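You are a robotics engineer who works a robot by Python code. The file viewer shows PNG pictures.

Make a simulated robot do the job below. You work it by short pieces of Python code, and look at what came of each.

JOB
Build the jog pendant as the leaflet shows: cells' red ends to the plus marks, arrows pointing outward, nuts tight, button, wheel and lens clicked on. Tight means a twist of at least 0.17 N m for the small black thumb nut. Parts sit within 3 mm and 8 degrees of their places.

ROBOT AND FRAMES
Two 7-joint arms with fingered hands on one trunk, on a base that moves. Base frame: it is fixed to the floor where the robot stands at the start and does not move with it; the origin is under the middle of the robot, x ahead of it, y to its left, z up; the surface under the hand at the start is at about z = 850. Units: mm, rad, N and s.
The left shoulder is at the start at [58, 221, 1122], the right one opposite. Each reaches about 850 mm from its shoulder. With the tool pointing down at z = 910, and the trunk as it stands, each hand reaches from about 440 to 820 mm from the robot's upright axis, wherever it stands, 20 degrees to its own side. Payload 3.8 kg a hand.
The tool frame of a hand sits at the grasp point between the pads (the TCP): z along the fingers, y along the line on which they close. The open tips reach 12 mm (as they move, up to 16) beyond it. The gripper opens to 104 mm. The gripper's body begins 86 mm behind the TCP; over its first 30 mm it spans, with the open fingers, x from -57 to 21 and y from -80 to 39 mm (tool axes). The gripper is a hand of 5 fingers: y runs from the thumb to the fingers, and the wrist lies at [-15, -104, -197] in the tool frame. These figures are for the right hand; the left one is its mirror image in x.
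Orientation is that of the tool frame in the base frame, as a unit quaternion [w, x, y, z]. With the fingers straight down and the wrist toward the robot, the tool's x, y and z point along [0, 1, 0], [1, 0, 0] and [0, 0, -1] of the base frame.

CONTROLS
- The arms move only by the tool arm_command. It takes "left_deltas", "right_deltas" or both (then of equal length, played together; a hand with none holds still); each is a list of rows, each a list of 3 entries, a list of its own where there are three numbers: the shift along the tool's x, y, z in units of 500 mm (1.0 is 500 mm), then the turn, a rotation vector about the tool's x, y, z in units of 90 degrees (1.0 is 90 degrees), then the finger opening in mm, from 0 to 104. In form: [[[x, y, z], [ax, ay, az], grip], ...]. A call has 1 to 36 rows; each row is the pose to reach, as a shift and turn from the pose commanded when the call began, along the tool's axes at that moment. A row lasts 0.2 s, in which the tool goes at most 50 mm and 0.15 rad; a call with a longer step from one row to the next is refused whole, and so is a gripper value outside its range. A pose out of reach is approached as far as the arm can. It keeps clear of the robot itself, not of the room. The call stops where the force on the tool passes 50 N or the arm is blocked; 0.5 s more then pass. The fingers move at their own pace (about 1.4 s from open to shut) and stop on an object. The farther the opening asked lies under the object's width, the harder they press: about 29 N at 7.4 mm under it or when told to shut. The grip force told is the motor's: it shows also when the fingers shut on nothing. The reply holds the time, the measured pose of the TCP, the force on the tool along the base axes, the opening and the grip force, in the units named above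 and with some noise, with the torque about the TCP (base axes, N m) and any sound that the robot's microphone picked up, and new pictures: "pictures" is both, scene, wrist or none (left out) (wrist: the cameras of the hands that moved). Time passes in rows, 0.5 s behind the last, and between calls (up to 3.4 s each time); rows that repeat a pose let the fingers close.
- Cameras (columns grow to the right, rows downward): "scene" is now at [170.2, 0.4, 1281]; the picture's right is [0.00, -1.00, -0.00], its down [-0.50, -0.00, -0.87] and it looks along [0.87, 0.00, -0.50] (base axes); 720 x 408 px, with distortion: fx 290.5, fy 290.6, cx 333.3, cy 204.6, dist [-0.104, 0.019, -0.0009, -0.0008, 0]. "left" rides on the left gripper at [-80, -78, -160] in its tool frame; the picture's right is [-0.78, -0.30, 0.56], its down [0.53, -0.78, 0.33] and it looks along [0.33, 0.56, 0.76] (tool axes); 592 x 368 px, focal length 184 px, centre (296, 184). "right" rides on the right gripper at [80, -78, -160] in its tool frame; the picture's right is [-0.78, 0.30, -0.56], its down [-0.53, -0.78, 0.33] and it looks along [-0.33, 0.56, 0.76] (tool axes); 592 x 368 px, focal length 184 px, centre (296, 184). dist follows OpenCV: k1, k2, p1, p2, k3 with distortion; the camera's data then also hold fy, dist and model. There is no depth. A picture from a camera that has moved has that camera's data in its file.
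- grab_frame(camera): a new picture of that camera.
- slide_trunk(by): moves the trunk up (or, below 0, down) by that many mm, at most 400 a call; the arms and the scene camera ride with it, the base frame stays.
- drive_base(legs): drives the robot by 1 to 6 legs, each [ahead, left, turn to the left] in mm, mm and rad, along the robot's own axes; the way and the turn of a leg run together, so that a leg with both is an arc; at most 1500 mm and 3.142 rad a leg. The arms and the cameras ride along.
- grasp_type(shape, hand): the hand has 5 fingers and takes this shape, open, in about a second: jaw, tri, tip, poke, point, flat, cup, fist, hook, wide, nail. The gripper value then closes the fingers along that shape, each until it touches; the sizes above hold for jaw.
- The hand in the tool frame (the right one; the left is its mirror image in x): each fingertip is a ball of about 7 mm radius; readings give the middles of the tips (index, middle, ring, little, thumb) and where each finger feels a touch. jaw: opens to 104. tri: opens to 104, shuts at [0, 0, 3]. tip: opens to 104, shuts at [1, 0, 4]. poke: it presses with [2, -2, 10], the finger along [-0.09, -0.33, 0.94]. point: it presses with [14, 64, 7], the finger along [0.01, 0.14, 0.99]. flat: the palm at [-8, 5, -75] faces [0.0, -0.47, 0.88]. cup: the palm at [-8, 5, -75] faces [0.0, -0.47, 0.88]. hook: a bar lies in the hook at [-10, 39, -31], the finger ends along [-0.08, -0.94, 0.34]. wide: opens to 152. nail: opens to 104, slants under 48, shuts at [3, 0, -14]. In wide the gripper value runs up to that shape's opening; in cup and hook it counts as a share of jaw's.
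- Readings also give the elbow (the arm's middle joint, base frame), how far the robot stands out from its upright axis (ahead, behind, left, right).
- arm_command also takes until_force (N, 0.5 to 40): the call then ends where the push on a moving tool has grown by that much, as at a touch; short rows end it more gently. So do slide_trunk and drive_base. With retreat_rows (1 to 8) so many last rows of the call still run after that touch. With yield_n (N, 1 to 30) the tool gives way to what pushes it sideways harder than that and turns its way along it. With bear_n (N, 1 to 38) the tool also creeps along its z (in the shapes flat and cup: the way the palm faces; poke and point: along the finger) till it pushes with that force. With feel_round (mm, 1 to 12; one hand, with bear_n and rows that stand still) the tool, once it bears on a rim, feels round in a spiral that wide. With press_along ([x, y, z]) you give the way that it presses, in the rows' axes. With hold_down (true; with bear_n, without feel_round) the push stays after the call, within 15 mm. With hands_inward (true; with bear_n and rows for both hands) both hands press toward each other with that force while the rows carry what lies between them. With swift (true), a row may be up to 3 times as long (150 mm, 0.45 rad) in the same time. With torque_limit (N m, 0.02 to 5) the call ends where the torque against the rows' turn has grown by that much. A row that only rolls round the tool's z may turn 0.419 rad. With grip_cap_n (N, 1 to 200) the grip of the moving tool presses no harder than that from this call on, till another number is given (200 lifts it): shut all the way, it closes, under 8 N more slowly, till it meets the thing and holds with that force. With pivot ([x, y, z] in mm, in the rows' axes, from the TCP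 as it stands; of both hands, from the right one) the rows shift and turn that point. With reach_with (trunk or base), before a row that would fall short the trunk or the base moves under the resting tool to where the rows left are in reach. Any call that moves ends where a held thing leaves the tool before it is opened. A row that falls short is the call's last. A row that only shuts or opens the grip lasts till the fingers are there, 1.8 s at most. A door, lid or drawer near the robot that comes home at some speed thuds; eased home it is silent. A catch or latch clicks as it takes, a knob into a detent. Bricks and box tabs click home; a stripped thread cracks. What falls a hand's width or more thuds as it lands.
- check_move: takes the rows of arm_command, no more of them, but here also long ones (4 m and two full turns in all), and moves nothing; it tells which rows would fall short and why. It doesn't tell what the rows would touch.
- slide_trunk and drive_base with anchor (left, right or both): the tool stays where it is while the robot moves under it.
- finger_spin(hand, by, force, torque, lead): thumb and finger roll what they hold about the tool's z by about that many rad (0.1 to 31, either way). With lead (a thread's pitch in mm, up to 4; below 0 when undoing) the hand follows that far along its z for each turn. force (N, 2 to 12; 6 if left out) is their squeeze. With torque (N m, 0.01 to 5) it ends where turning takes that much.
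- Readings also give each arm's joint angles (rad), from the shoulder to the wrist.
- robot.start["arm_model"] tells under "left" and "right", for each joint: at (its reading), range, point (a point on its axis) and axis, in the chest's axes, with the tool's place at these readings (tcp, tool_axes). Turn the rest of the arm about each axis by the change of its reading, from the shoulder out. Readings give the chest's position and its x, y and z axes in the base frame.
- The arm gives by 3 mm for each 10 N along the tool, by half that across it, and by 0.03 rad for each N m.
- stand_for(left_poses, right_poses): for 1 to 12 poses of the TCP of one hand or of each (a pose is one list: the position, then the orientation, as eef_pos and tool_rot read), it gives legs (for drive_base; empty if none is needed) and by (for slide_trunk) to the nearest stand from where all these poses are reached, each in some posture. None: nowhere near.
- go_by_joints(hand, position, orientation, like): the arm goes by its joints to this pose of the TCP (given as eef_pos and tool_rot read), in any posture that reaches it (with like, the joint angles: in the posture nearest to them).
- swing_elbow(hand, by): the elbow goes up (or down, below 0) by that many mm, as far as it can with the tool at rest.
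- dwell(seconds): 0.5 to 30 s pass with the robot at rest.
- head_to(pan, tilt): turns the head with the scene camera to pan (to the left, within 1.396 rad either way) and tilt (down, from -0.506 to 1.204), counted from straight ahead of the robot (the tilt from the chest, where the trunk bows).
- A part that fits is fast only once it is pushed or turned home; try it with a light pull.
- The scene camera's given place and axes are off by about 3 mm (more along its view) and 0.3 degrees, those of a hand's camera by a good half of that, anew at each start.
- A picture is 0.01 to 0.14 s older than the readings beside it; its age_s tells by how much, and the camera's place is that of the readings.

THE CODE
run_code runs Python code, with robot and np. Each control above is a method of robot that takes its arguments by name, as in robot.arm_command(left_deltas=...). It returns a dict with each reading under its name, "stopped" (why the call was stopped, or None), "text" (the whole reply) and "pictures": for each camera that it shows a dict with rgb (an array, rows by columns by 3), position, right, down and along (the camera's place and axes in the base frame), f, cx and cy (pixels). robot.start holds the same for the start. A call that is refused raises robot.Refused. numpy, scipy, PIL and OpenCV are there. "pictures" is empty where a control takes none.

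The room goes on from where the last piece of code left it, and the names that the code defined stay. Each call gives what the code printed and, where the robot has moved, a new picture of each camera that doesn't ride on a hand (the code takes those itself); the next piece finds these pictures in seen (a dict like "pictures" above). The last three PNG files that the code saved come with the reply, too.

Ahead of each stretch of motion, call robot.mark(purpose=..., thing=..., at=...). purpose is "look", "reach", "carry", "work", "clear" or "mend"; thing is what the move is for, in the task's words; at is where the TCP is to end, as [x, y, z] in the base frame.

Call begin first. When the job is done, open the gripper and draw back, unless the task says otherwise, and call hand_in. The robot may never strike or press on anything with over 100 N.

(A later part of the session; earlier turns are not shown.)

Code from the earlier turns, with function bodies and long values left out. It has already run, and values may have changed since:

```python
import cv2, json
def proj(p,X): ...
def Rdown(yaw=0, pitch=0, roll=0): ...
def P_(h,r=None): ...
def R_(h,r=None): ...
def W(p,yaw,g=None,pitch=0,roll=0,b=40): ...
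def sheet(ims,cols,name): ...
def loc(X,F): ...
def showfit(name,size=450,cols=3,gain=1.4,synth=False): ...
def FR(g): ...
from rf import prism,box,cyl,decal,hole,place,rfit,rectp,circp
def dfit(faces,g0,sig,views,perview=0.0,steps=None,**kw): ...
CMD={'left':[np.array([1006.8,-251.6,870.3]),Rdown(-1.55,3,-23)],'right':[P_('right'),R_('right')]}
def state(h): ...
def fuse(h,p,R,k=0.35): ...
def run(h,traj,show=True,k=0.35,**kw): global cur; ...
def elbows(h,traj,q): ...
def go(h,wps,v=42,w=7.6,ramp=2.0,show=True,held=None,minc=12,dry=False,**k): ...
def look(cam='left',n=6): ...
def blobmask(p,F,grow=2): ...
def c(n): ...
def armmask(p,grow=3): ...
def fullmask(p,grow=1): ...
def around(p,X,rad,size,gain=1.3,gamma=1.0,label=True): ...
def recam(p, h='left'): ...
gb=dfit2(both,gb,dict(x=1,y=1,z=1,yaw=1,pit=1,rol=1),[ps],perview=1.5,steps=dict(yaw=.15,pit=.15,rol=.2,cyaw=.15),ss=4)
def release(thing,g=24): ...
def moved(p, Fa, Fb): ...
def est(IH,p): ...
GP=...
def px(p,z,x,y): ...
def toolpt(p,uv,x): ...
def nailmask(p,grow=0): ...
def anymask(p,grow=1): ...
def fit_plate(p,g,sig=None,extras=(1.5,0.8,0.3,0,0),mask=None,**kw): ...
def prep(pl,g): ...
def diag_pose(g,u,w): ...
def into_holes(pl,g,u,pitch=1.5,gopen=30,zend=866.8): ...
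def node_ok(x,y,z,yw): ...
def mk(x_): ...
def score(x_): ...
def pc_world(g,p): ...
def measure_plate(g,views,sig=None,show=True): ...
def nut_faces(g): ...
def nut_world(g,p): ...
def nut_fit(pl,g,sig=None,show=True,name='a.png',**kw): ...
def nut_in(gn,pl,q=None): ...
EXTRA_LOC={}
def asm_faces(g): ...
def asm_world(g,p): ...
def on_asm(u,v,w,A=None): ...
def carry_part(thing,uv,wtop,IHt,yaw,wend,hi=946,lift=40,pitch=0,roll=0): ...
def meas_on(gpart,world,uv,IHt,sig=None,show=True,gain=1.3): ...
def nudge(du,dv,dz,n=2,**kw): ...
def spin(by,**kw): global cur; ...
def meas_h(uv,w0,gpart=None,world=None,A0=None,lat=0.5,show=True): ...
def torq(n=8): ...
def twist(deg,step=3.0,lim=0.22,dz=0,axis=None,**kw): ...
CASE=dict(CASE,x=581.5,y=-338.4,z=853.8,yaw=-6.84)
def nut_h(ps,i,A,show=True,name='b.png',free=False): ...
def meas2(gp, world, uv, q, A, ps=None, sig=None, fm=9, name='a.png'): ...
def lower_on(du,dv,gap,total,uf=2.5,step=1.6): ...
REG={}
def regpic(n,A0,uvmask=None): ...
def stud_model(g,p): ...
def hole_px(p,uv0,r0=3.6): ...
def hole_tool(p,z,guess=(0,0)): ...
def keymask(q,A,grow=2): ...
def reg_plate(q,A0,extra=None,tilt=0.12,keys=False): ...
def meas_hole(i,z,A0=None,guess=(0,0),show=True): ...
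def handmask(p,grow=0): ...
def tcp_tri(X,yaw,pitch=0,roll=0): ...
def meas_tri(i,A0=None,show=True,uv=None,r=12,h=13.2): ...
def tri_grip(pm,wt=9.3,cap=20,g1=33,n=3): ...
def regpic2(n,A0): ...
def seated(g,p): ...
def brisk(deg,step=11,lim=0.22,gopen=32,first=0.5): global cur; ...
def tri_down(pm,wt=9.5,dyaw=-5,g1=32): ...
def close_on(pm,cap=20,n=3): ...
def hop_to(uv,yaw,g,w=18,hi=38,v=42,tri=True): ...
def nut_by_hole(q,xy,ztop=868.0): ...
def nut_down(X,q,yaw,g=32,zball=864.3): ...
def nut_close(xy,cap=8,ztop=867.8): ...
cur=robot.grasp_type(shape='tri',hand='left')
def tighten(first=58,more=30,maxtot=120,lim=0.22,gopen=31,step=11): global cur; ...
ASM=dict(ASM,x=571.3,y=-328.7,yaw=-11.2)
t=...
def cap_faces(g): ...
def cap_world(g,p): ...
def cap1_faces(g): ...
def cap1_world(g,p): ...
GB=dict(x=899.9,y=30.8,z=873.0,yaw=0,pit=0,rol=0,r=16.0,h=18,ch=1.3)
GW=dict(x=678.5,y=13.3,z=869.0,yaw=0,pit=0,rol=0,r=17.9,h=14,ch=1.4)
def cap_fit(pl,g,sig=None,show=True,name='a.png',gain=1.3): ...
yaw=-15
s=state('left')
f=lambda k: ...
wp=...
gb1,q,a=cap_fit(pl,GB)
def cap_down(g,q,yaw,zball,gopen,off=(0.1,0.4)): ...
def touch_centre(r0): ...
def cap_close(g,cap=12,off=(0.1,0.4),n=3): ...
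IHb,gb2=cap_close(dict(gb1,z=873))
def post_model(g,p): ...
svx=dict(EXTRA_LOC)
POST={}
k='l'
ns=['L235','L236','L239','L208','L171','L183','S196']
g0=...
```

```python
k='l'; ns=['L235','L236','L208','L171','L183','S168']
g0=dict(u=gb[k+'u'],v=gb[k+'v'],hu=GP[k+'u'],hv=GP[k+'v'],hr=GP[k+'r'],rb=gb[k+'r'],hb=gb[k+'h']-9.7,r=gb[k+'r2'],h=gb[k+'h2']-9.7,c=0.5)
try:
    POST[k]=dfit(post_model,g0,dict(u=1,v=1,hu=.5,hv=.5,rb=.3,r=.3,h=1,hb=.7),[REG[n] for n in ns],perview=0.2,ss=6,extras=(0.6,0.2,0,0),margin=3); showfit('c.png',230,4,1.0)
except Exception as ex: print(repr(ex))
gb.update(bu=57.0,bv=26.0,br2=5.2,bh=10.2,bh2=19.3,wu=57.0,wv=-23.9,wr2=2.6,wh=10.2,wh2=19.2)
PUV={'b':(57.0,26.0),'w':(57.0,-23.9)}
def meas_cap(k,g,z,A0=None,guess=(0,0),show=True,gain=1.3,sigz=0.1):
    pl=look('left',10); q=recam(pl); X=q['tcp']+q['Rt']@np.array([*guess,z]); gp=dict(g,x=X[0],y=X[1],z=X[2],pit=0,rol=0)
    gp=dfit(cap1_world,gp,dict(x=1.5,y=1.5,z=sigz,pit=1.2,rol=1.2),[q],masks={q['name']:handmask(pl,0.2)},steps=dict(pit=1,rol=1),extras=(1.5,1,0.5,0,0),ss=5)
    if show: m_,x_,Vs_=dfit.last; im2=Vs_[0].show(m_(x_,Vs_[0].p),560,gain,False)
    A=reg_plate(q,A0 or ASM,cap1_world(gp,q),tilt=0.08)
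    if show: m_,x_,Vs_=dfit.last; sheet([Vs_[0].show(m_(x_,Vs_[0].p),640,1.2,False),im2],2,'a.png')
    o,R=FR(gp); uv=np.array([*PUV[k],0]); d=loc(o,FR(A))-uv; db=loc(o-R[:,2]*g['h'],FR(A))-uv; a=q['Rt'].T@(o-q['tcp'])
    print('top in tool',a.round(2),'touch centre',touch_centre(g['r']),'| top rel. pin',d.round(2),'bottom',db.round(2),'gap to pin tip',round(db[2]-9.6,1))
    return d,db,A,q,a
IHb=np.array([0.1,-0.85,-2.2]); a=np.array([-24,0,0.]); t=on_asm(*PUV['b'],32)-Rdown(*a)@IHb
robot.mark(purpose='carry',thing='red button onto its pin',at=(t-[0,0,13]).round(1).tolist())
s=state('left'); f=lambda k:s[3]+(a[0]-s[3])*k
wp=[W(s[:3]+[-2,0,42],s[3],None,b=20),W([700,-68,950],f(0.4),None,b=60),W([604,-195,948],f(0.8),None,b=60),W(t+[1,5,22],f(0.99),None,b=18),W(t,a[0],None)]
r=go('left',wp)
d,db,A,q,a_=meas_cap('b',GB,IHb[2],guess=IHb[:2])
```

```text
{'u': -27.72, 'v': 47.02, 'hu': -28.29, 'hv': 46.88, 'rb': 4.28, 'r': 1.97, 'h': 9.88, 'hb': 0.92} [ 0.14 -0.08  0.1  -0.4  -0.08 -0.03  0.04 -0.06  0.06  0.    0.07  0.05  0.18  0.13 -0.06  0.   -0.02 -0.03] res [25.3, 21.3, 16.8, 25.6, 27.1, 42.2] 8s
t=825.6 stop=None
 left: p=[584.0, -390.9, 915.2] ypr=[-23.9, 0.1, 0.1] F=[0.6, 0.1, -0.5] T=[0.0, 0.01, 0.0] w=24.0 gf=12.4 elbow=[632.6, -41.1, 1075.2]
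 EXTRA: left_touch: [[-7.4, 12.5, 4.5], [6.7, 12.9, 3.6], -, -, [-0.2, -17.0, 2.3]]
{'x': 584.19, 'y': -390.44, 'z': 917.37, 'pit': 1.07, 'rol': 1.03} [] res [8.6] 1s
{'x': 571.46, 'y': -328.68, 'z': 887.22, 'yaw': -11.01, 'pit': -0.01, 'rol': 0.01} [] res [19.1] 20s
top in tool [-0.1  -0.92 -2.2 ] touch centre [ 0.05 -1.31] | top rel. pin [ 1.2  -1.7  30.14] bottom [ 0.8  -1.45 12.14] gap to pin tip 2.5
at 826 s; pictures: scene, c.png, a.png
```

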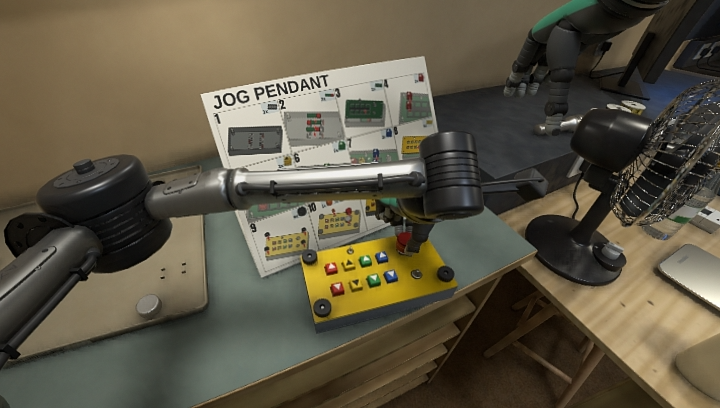

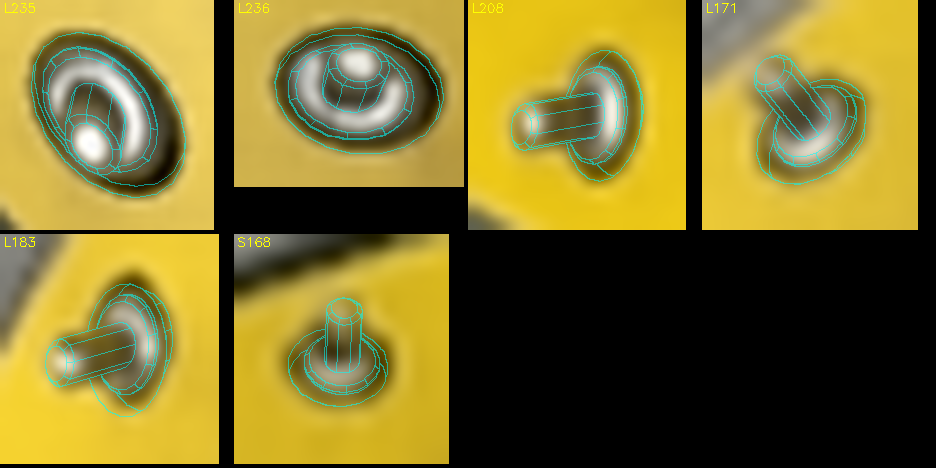

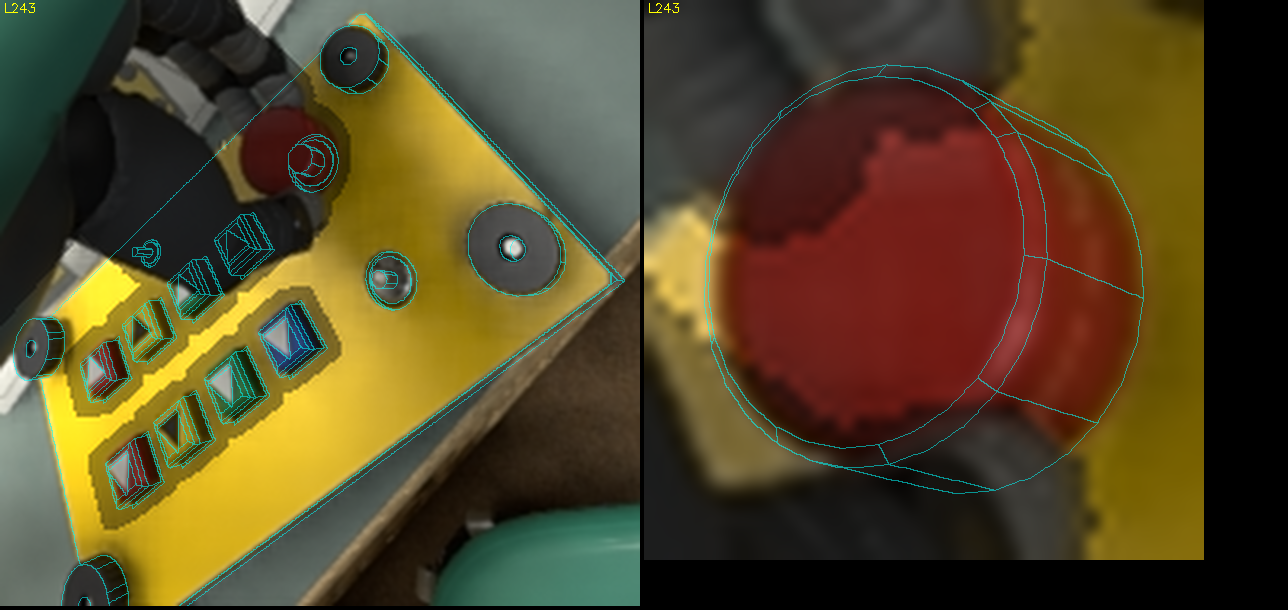

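```python
PUV['l']=(-27.7,47.0); gb.update(lu=-27.7,lv=47.0,lr2=2.0,lh=10.6,lh2=19.6)
r=nudge(-0.85,1.4,-0.9,until_force=3)
d,db,A,q,a_=meas_cap('b',GB,IHb[2],A,guess=IHb[:2])
ps=look('scene',10)
o=q['tcp']+q['Rt']@a_; gp=dict(GB,x=o[0],y=o[1],z=o[2])
As=dfit(asm_world,ASM,dict(x=2,y=2,z=1.5,yaw=0.4,pit=0.15,rol=0.15),[ps],masks={ps['name']:armmask(ps)|blobmask(ps,cap1_world(gp,ps),8)},steps=dict(yaw=.2,pit=.2,rol=.2),extras=(1.5,0.6,0,0),ss=4)
qs=moved(ps,FR(As),FR(A)); im=around(qs,o-[0,0,12],32,700,1.6); uv0=np.array(proj(qs,o-[0,0,12])).ravel(); sc=700/(2*32*qs['f']/((o-[0,0,12]-qs['position'])@qs['along']))
for f_ in cap1_world(gp,qs)+place(cyl(*PUV['b'],5.2,0,9.6,'a','a',12),FR(A)): cv2.polylines(im,[np.int32((np.array(proj(qs,f_[0]))-uv0)*sc+350)],True,(0,255,255),1)
sheet([im,around(qs,o-[0,0,12],32,700,1.6)],2,'b.png')
```

```text
t=826.4 stop=None
 left: p=[587.1, -390.6, 911.4] ypr=[-23.9, 0.1, -0.1] F=[-0.4, -0.2, -0.5] T=[0.0, 0.02, 0.03] w=24.0 gf=12.4 elbow=[637.2, -38.6, 1080.7]
 EXTRA: left_touch: [[-7.2, 12.7, 4.3], [6.7, 12.8, 4.1], -, -, [-0.1, -16.9, 3.5]]
{'x': 586.79, 'y': -389.89, 'z': 915.65, 'pit': 1.29, 'rol': 0.86} [] res [9.2] 1s
{'x': 572.06, 'y': -328.71, 'z': 887.91, 'yaw': -11.14, 'pit': 0.03, 'rol': 0.08} [] res [21.3] 20s
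top in tool [-0.09 -0.93 -2.2 ] touch centre [-0.15 -1.26] | top rel. pin [ 0.16  0.31 27.73] bottom [-0.28  0.47  9.74] gap to pin tip 0.1
{'x': 571.65, 'y': -328.36, 'z': 887.67, 'yaw': -10.92, 'pit': 0.26, 'rol': 0.17} [] res [19.2] 14s
at 826 s; pictures: scene, a.png, b.png
```

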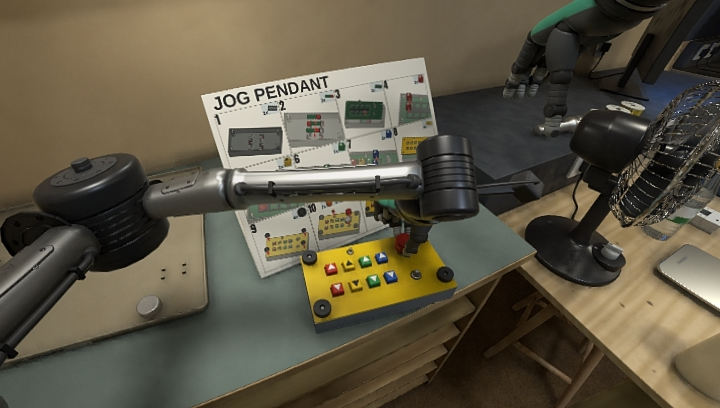

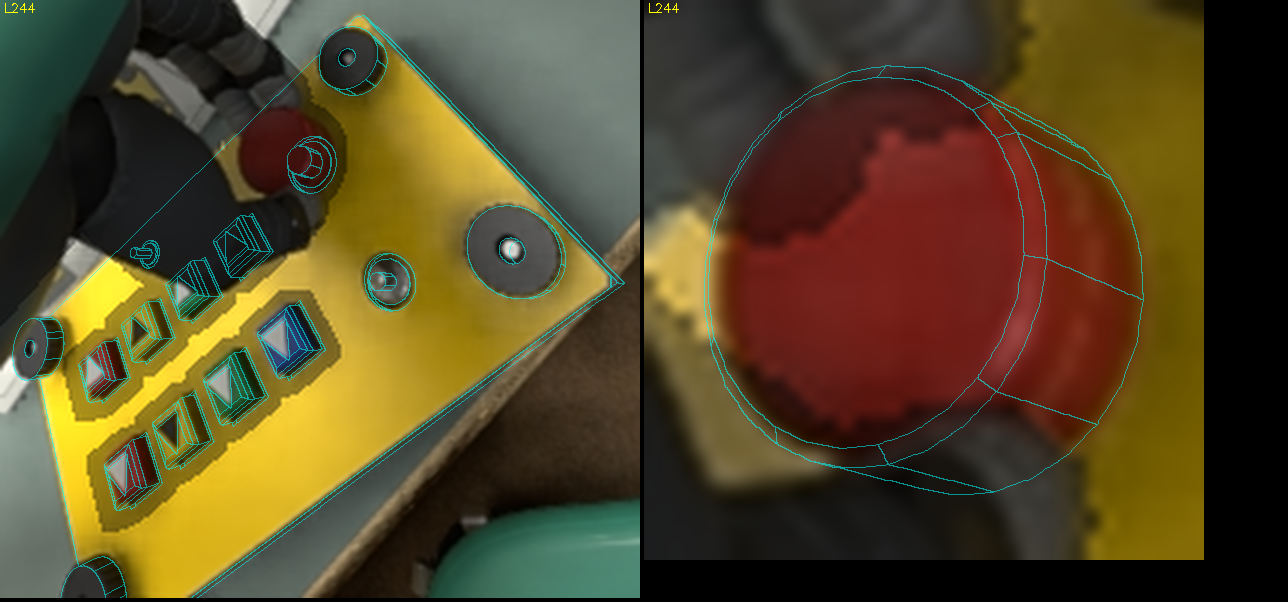

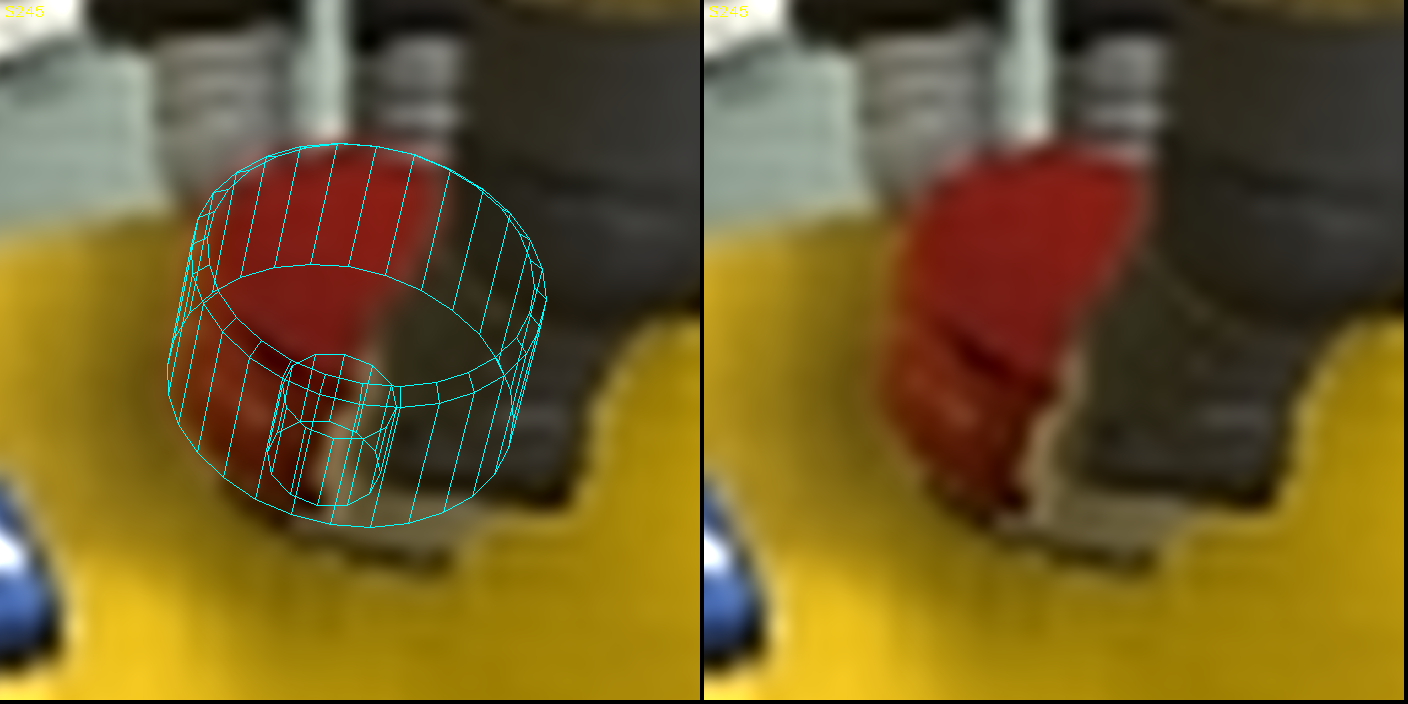

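```python
r=nudge(0.1,-0.3,-10,n=7,until_force=4)
d,db,A,q,a_=meas_cap('b',GB,IHb[2],A,guess=a_[:2],sigz=0.5)
```

```text
t=828.2 stop=None
 left: p=[588.2, -390.0, 905.6] ypr=[-23.8, 0.2, -0.1] F=[2.0, -1.4, 3.3] T=[-0.03, 0.03, 0.01] w=23.9 gf=11.7 elbow=[635.8, -32.3, 1070.5]
 EXTRA: left_touch: [[-6.6, 12.8, 4.0], [6.5, 13.0, 4.3], -, -, [-1.2, -17.4, 4.2]] | heard: snap
{'x': 586.54, 'y': -389.65, 'z': 907.35, 'pit': 0.39, 'rol': 0.2} [] res [8.2] 1s
{'x': 571.93, 'y': -328.83, 'z': 887.16, 'yaw': -11.12, 'pit': -0.02, 'rol': 0.0} [] res [20.2] 20s
top in tool [-0.13 -0.71 -2.15] touch centre [ 0.17 -1.57] | top rel. pin [-0.13  0.07 20.17] bottom [-0.27  0.11  2.17] gap to pin tip -7.4
at 828 s; pictures: scene, a.png
```

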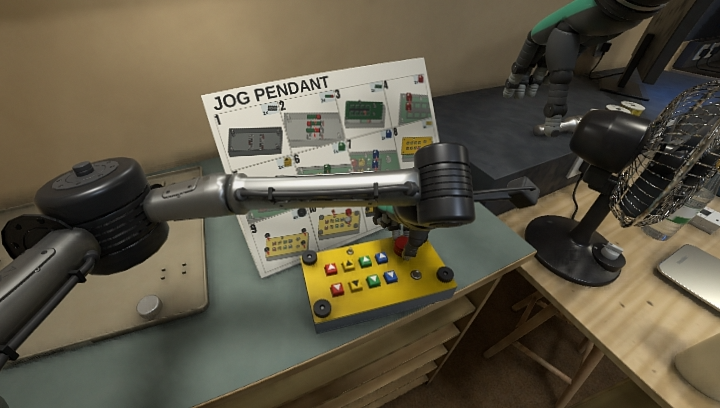

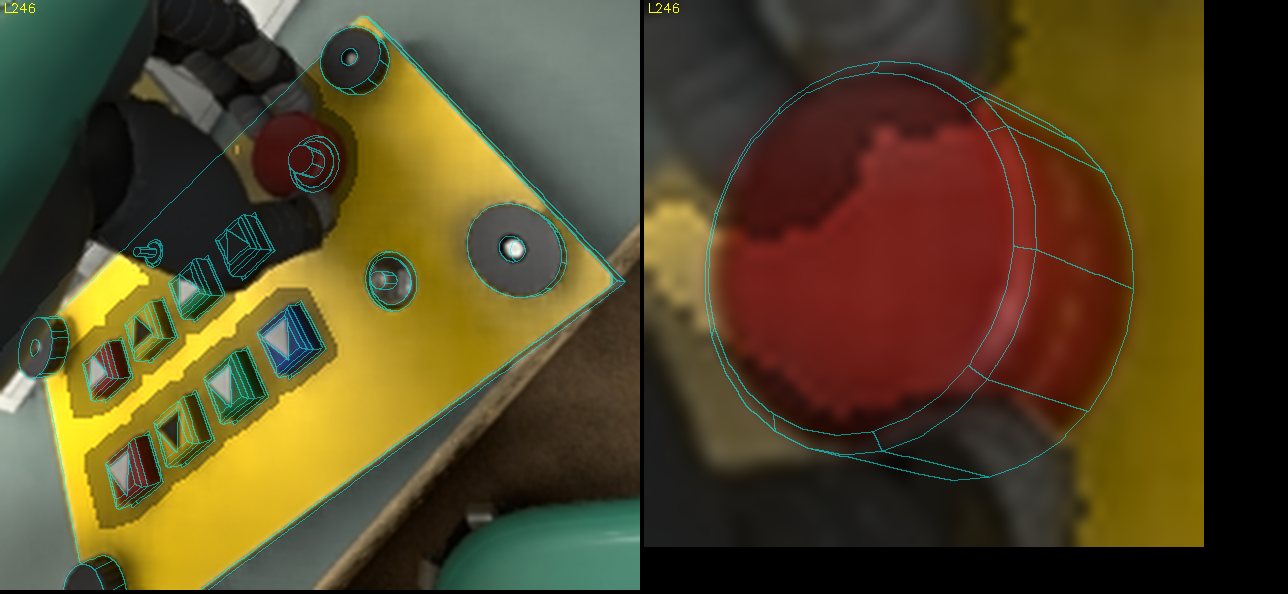

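```python
robot.mark(purpose='work',thing='red button, press home and try with a light pull',at=(P_('left')-[0,0,1]).round(1).tolist())
r=nudge(0.1,0.5,-4.5,n=3,until_force=8)
d,db,A,q,a_=meas_cap('b',GB,IHb[2],A,guess=a_[:2],sigz=0.8)
```

```text
t=829.0 stop=None
 left: p=[586.8, -389.8, 904.6] ypr=[-23.8, 0.3, -0.2] F=[-1.0, -1.3, 7.7] T=[0.0, 0.08, 0.02] w=24.0 gf=12.2 elbow=[636.9, -34.6, 1075.1]
 EXTRA: left_touch: [[-7.1, 12.7, 3.7], [7.5, 12.8, 1.6], -, -, [-1.0, -18.0, 3.6]]
{'x': 586.58, 'y': -389.48, 'z': 906.56, 'pit': -0.13, 'rol': 0.2} [] res [7.7] 1s
{'x': 571.61, 'y': -328.65, 'z': 887.29, 'yaw': -11.03, 'pit': 0.07, 'rol': 0.12} [] res [20.5] 17s
top in tool [ 0.01 -0.47 -2.02] touch centre [ 0.3  -1.79] | top rel. pin [-0.18  0.38 19.29] bottom [-0.13  0.41  1.29] gap to pin tip -8.3
at 829 s; pictures: scene, a.png
```

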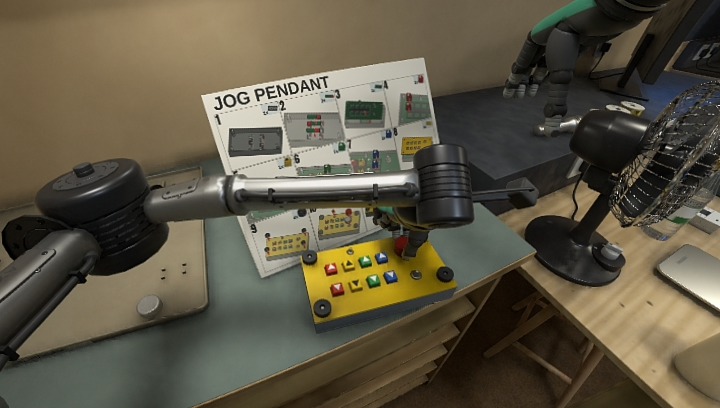

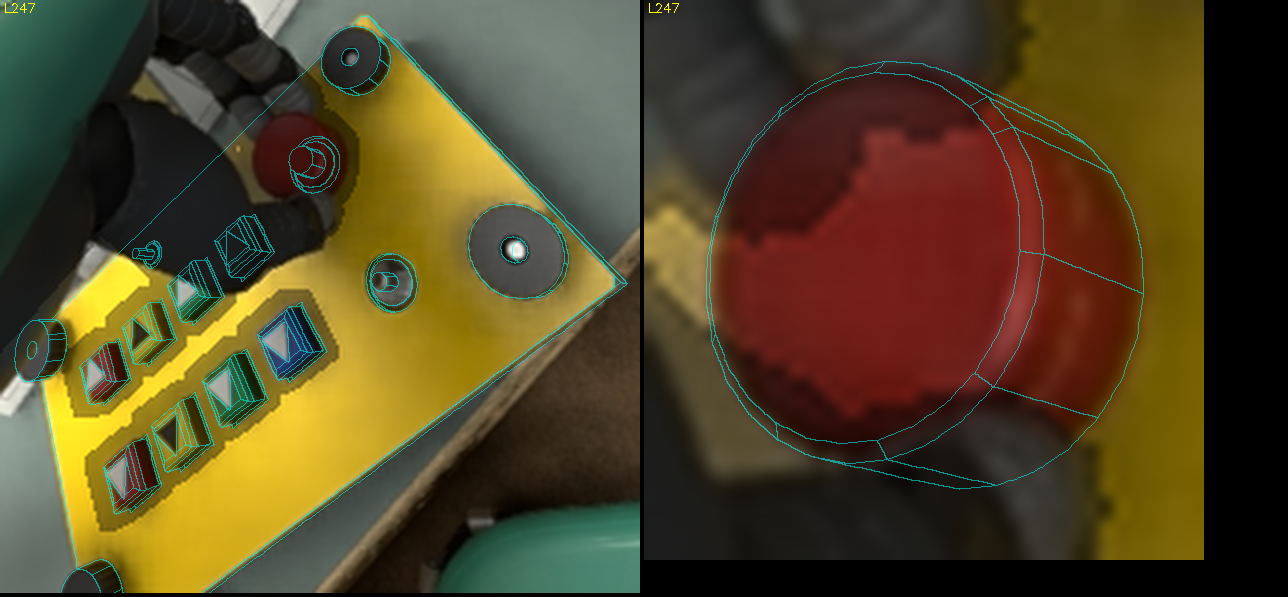

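```python
s=state('left'); e=s.copy(); e[2]+=7.3
r=run('left',np.array([s+(e-s)*k for k in (0.4,0.75,1,1,1)]),k=0.1)
d,db,A,q,a_=meas_cap('b',GB,a_[2],A,guess=a_[:2],sigz=0.8)
```

```text
t=830.6 stop=None
 left: p=[586.4, -390.2, 905.1] ypr=[-23.8, 0.1, -0.1] F=[-0.1, -0.1, -1.0] T=[0.01, -0.02, -0.01] w=23.4 gf=11.7 elbow=[637.3, -37.1, 1077.5]
 EXTRA: left_mean force: [-0.13, 0.1, -1.36] | left_touch: [[-6.3, 12.6, 4.2], [7.3, 13.3, 3.7], -, -, [-1.4, -16.8, 2.9]] | right_mean force: [-0.13, -0.23, -0.07]
{'x': 586.42, 'y': -389.69, 'z': 906.17, 'pit': -0.17, 'rol': 0.13} [] res [8.5] 1s
{'x': 571.65, 'y': -328.82, 'z': 886.28, 'yaw': -11.16, 'pit': -0.06, 'rol': -0.01} [] res [20.0] 18s
top in tool [ 0.1  -0.53 -1.13] touch centre [ 1.23 -1.25] | top rel. pin [-0.11  0.27 19.83] bottom [-0.09  0.32  1.83] gap to pin tip -7.8
at 831 s; pictures: scene, a.png
```

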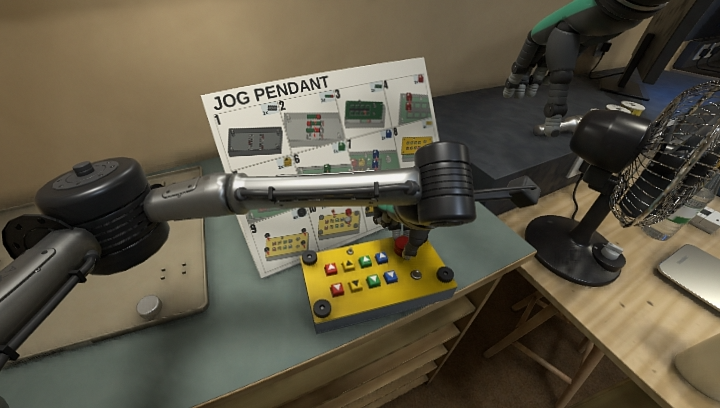

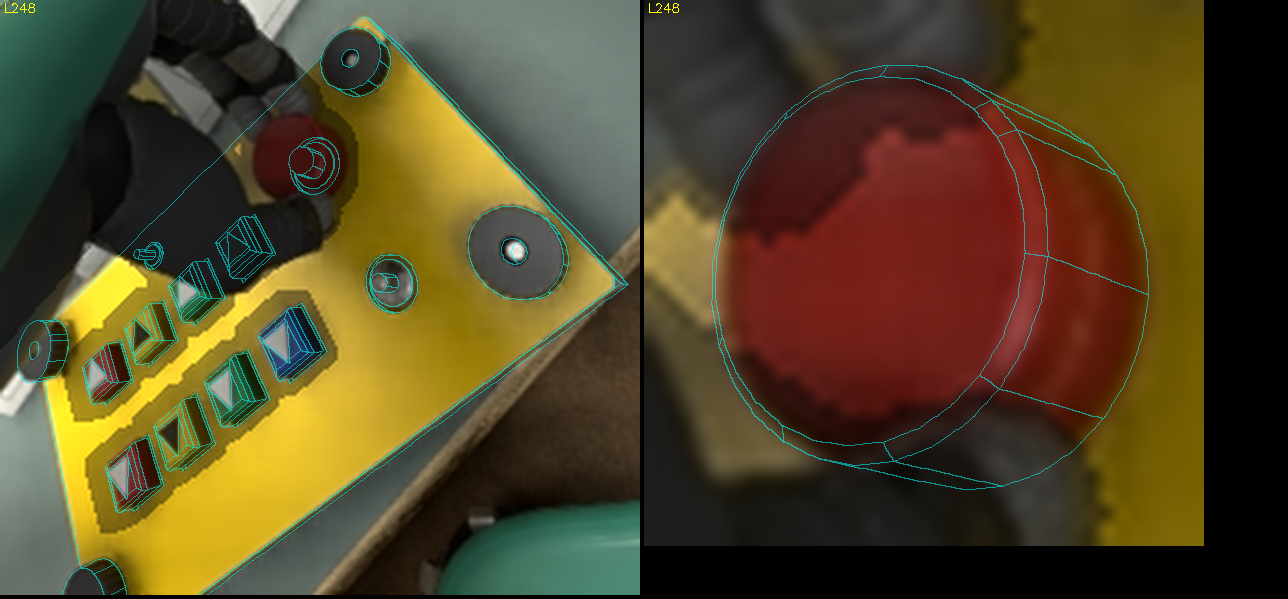

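```python
ASM=dict(ASM,x=571.6,y=-328.7,yaw=-11.1); CASE.update(x=571.6,y=-328.7,yaw=-11.1)
EXTRA_LOC['b']=[(v,m+'B',gn_+'B',e_) for v,m,gn_,e_ in place(cap1_faces(GB),(np.array([*PUV['b'],19.5]),np.eye(3)))]
release('red button',42)
fuse('left',P_('left'),R_('left'),0.8)
yaw=-90
p=tcp_tri([GW['x'],GW['y'],879],yaw)
robot.mark(purpose='reach',thing='grey wheel',at=tcp_tri([GW['x'],GW['y'],864.8],yaw).round(1).tolist())
s=state('left'); f=lambda k:s[3]+(yaw-s[3])*k
wp=[W(s[:3]+[0,0,34],s[3],None,0,0,b=14),W([596,-200,948],f(0.45),47,b=70),W(p+[-6,-12,34],f(0.97),47,b=28),W(p,yaw,47)]
tr=go('left',wp,dry=True); print(elbows('left',tr,cur['left_joint angles'])[-3:].round(2))
r=go('left',wp)
pl=look('left',8); gw1,q,a=cap_fit(pl,GW,sig=dict(x=2.5,y=2.5,z=0.3,r=0.5,ch=0.5))
```

```text
open 41.5 [-0.1, 0.2, 0.0] None None
clear leaf-hand,leaf-arm,back,left [ 37. 119. 363.  67.] held [] elbow zmin 1080.0 end [ 473.  354. 1144.] rows 14 every row is in reach
[[ 472.94  354.42 1144.81    1.44    1.86   -1.35    2.29    1.99   -0.93   -0.69]
 [ 472.24  354.73 1144.33    1.42    1.87   -1.41    2.24    2.02   -0.91   -0.84]
 [ 473.36  354.34 1143.82    1.41    1.86   -1.43    2.23    2.03   -0.9    -0.87]]
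t=835.8 stop=None
 left: p=[679.3, 14.0, 885.4] ypr=[-90.0, -0.3, 0.0] F=[0.1, 0.1, -0.3] T=[-0.02, 0.04, 0.01] w=45.5 gf=0.1 elbow=[474.6, 354.8, 1143.7]
{'x': 678.8, 'y': 13.94, 'z': 868.96, 'r': 17.38, 'ch': 2.48} [] res [20.3] 1s
top in tool [-0.23  0.1  15.41]
at 836 s; pictures: scene, a.png
```

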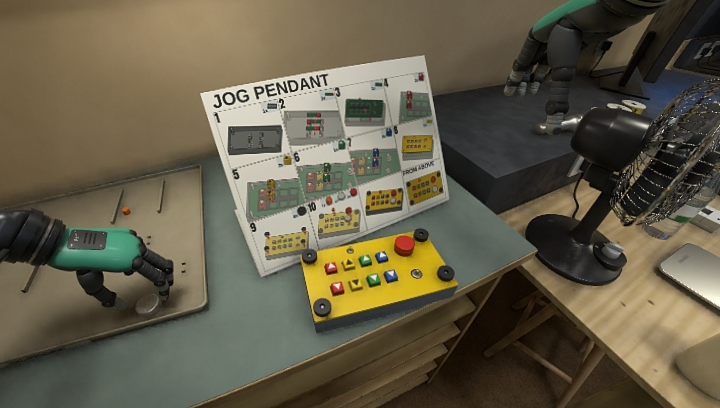

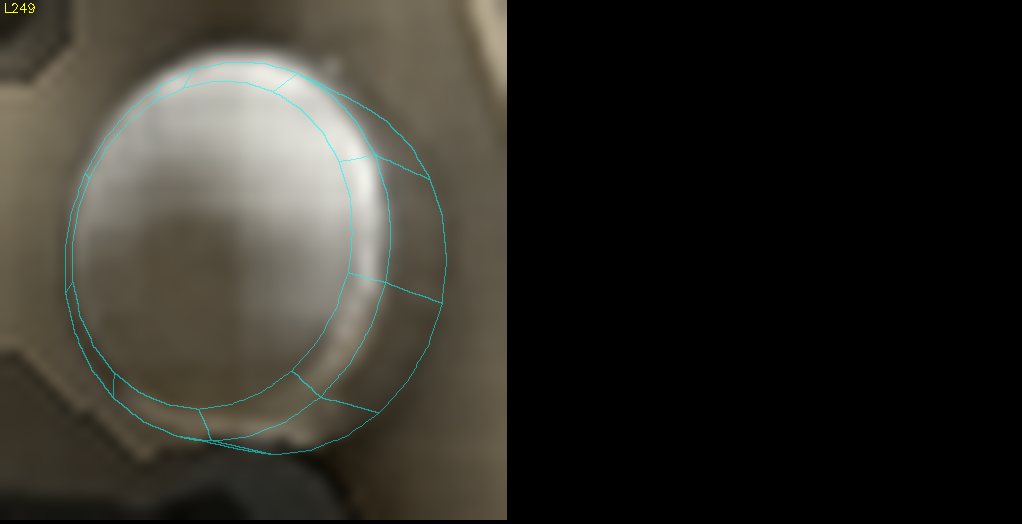

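```python
gw1=dict(GW,x=678.9,y=13.4)
r=cap_down(gw1,q,yaw,864.9,46)
pl=look('left',8); q=recam(pl); print(q['tcp'],CMD['left'][0])
s=state('left'); e=s.copy(); e[6]=0
tgt=np.array([678.8,13.4,864.7])-Rdown(yaw)@np.array([0.1,0.4,3.6]); dl=tgt-q['tcp']; print(dl)
if np.linalg.norm(dl)>1.0: e[:3]+=dl*0.8
sheet([around(q,[678.8,13.4,866],34,600,1.6)],1,'b.png')
r=run('left',np.array([e]*3),grip_cap_n=12,k=0.25)
pl=look('left',8); q=recam(pl); zw=q['tcp'][2]-869; print('z_tool',zw,'touch centre',touch_centre(17.9),'tips',[cur['left_fingertips'][k] for k in (0,1,4)])
sheet([around(q,[678.8,13.4,866],34,600,1.6)],1,'a.png')
```

```text
t=836.9 stop=None
 left: p=[677.7, 15.3, 870.1] ypr=[-90.0, -0.3, 0.1] F=[-0.3, 0.4, -0.4] T=[0.04, 0.0, -0.06] w=45.5 gf=0.1 elbow=[476.2, 353.7, 1143.3]
[678.34  14.65 869.21] [678.34  13.9  868.31]
[ 0.36 -0.85 -0.91]
t=838.0 stop=None
 left: p=[677.6, 14.4, 868.9] ypr=[-90.0, -0.3, 0.0] F=[0.0, 0.8, 0.5] T=[0.02, -0.01, 0.02] w=29.9 gf=11.7 elbow=[475.9, 354.4, 1140.3]
 EXTRA: left_mean force: [0.1, -0.2, 0.44] | left_touch: [[-6.2, 16.7, 4.1], [6.9, 15.6, 3.1], -, -, [-1.4, -19.1, 3.0]] | right_mean force: [-0.31, -0.02, -0.36]
z_tool -0.7391475924189308 touch centre [-1.08 -0.83] tips [[-8.4, 20.9, 3.9], [8.8, 20.9, 4.0], [-0.2, -25.0, 3.0]]
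at 838 s; pictures: scene, b.png, a.png
```

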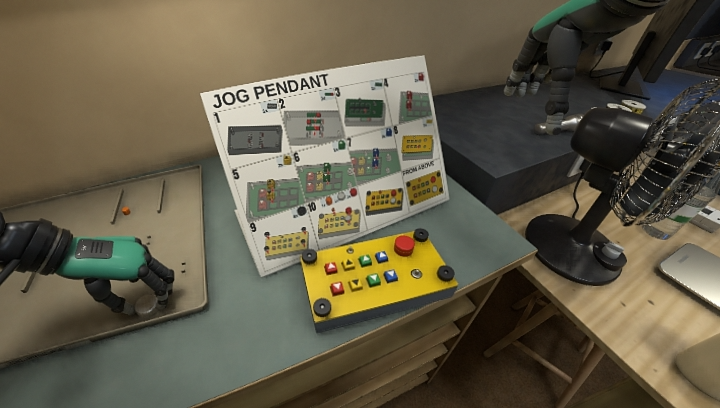

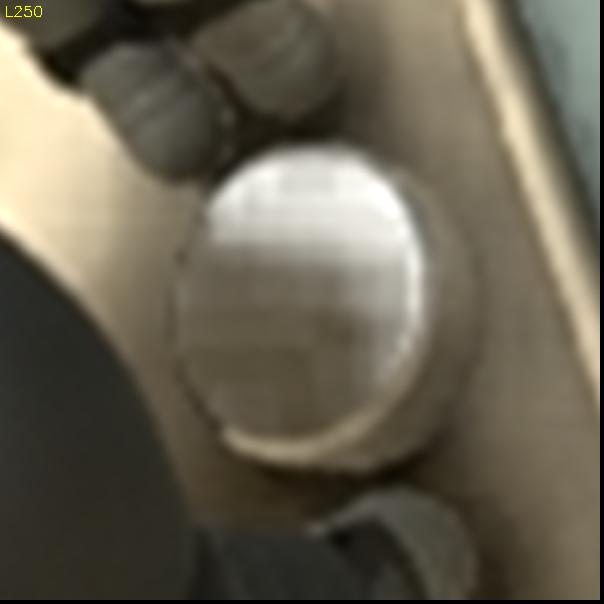

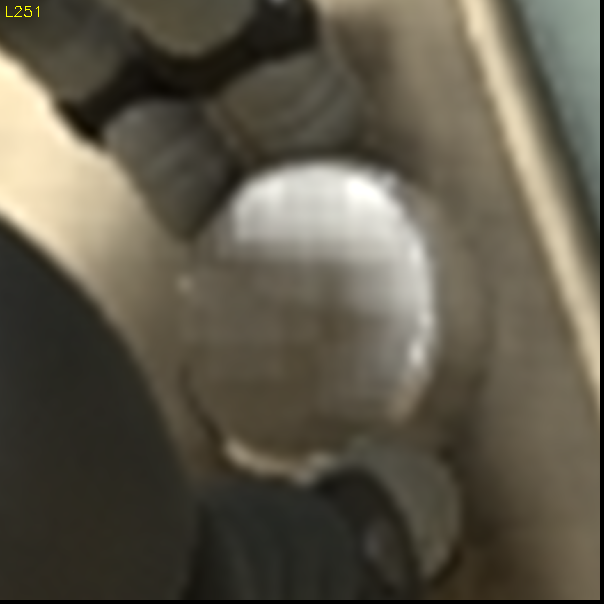

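```python
GW=dict(GW,r=18.4,ch=2.0)
IHw=np.array([-0.2,-0.8,-0.5]); a=np.array([-61,0,0.]); t=on_asm(*PUV['w'],28)-Rdown(*a)@IHw
robot.mark(purpose='carry',thing='grey wheel onto its pin',at=(t-[0,0,13]).round(1).tolist())
s=state('left'); f=lambda k:s[3]+(a[0]-s[3])*k
wp=[W(s[:3]+[0,0,44],s[3],None,b=22),W([590,-190,950],f(0.55),None,b=70),W(t+[0,3,26],f(0.99),None,b=18),W(t,a[0],None)]
r=go('left',wp)
d,db,A,q,a_=meas_cap('w',GW,IHw[2],guess=IHw[:2])
sheet([around(q,q['tcp'],30,700,1.5)],1,'b.png')
```

```text
t=841.3 stop=None
 left: p=[536.2, -381.5, 916.1] ypr=[-60.9, -0.2, 0.3] F=[-0.5, -0.5, 0.3] T=[0.01, 0.01, 0.01] w=28.1 gf=11.7 elbow=[651.9, 8.9, 1076.7]
 EXTRA: left_touch: [[-7.4, 16.1, 3.6], [6.6, 16.6, 3.6], -, -, [-1.1, -17.5, 3.6]]
{'x': 536.94, 'y': -381.05, 'z': 915.94, 'pit': 0.31, 'rol': 0.23} [] res [11.3] 1s
{'x': 571.58, 'y': -329.12, 'z': 886.18, 'yaw': -11.13, 'pit': 0.01, 'rol': 0.04} [] res [19.2] 16s
top in tool [ 0.12  0.14 -0.49] touch centre [0.18 0.13] | top rel. pin [ 0.64 -0.04 29.79] bottom [ 0.55 -0.01 15.79] gap to pin tip 6.2
at 841 s; pictures: scene, a.png, b.png
```

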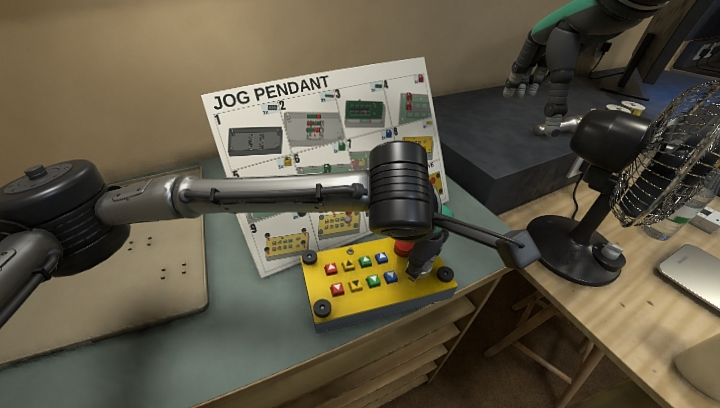

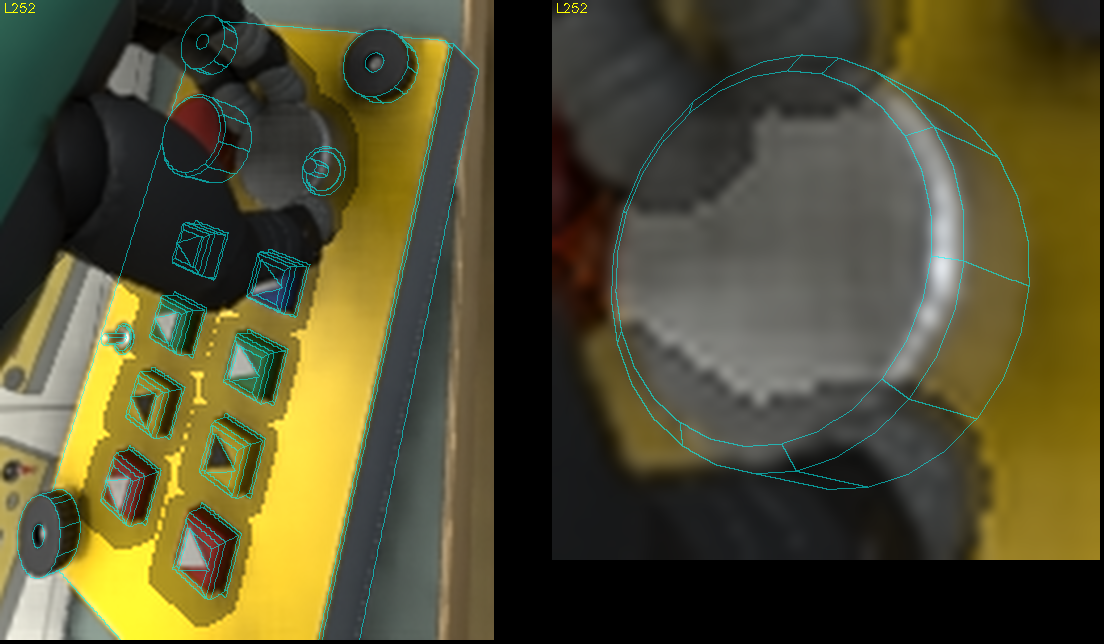

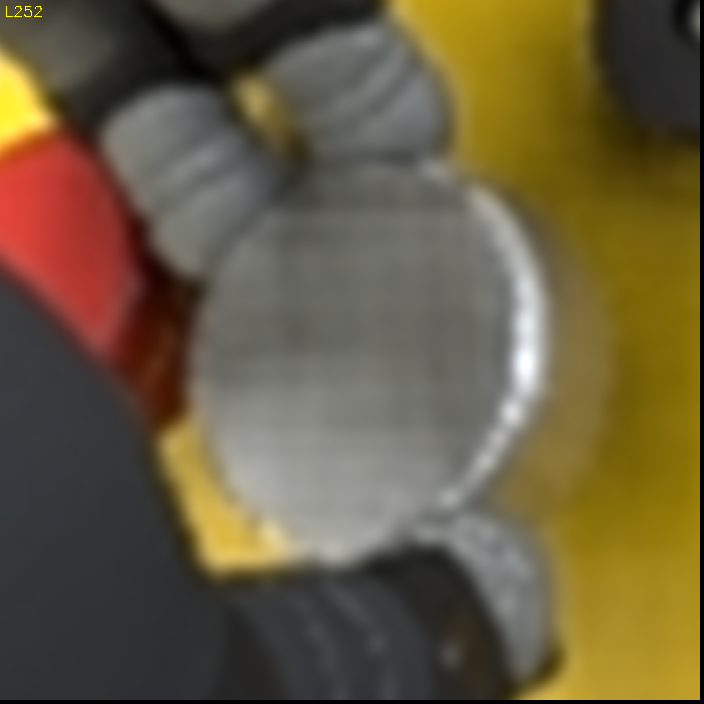

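```python
r=nudge(-0.5,0,-3.8,until_force=3)
d,db,A,q,a_=meas_cap('w',GW,IHw[2],A,guess=a_[:2])
```

```text
t=842.0 stop=None
 left: p=[537.5, -381.1, 911.9] ypr=[-60.9, -0.1, 0.1] F=[-0.2, 0.9, -0.1] T=[0.01, 0.01, 0.01] w=28.1 gf=12.0 elbow=[648.8, 7.4, 1075.2]
 EXTRA: left_touch: [[-7.0, 15.4, 3.2], [8.2, 15.5, 2.9], -, -, [-1.0, -18.2, 2.5]]
{'x': 537.98, 'y': -380.65, 'z': 911.94, 'pit': 0.13, 'rol': -0.71} [] res [13.1] 1s
{'x': 571.43, 'y': -328.8, 'z': 886.24, 'yaw': -11.1, 'pit': -0.02, 'rol': -0.01} [] res [18.9] 16s
top in tool [ 0.28  0.49 -0.5 ] touch centre [ 0.71 -0.56] | top rel. pin [ 0.32  1.05 25.67] bottom [ 0.32  0.88 11.67] gap to pin tip 2.1
at 842 s; pictures: scene, a.png
```

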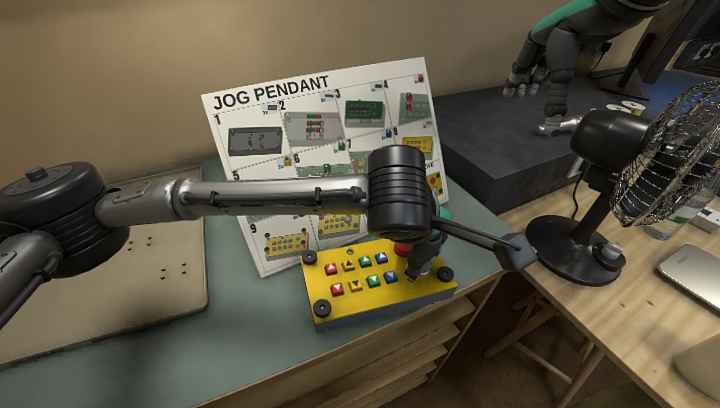

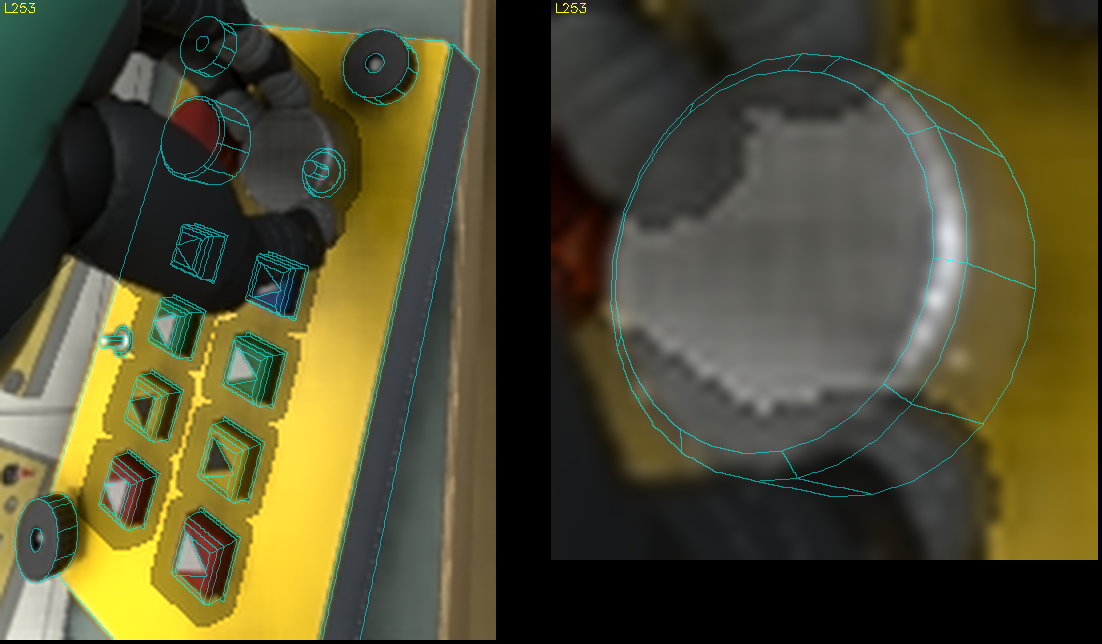

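```python
r=lower_on(-0.05,-0.6,2.1,13.0,uf=5)
d,db,A,q,a_=meas_cap('w',GW,IHw[2],A,guess=a_[:2],sigz=0.5)
```

```text
t=844.6 stop=stopped in row 10 (left hand): the force on the tool changed by as much as was asked; the commanded pose now lies on the row's line, as far along as the tool got
 left: p=[537.4, -380.2, 901.2] ypr=[-61.1, 0.0, 0.1] F=[-0.5, -0.2, -0.3] T=[-0.01, 0.04, -0.03] w=26.5 gf=11.7 elbow=[647.7, 10.9, 1068.9]
 EXTRA: left_touch: [[-6.6, 16.4, 4.3], [6.3, 16.7, 4.0], -, -, [-0.3, -17.1, 2.9]] | heard: snap | stopped in row 10 (left hand): the force on the tool changed by as much as was asked; the commanded pose now lies on the row's line, as far along as the tool got
{'x': 538.46, 'y': -380.76, 'z': 901.8, 'pit': -0.13, 'rol': -0.54} [] res [10.0] 1s
{'x': 571.58, 'y': -328.54, 'z': 886.61, 'yaw': -11.17, 'pit': -0.04, 'rol': 0.01} [] res [19.3] 14s
top in tool [ 0.82  1.12 -0.3 ] touch centre [0.23 0.34] | top rel. pin [ 0.66  1.53 15.16] bottom [0.71 1.4  1.16] gap to pin tip -8.4
at 845 s; pictures: scene, a.png
```

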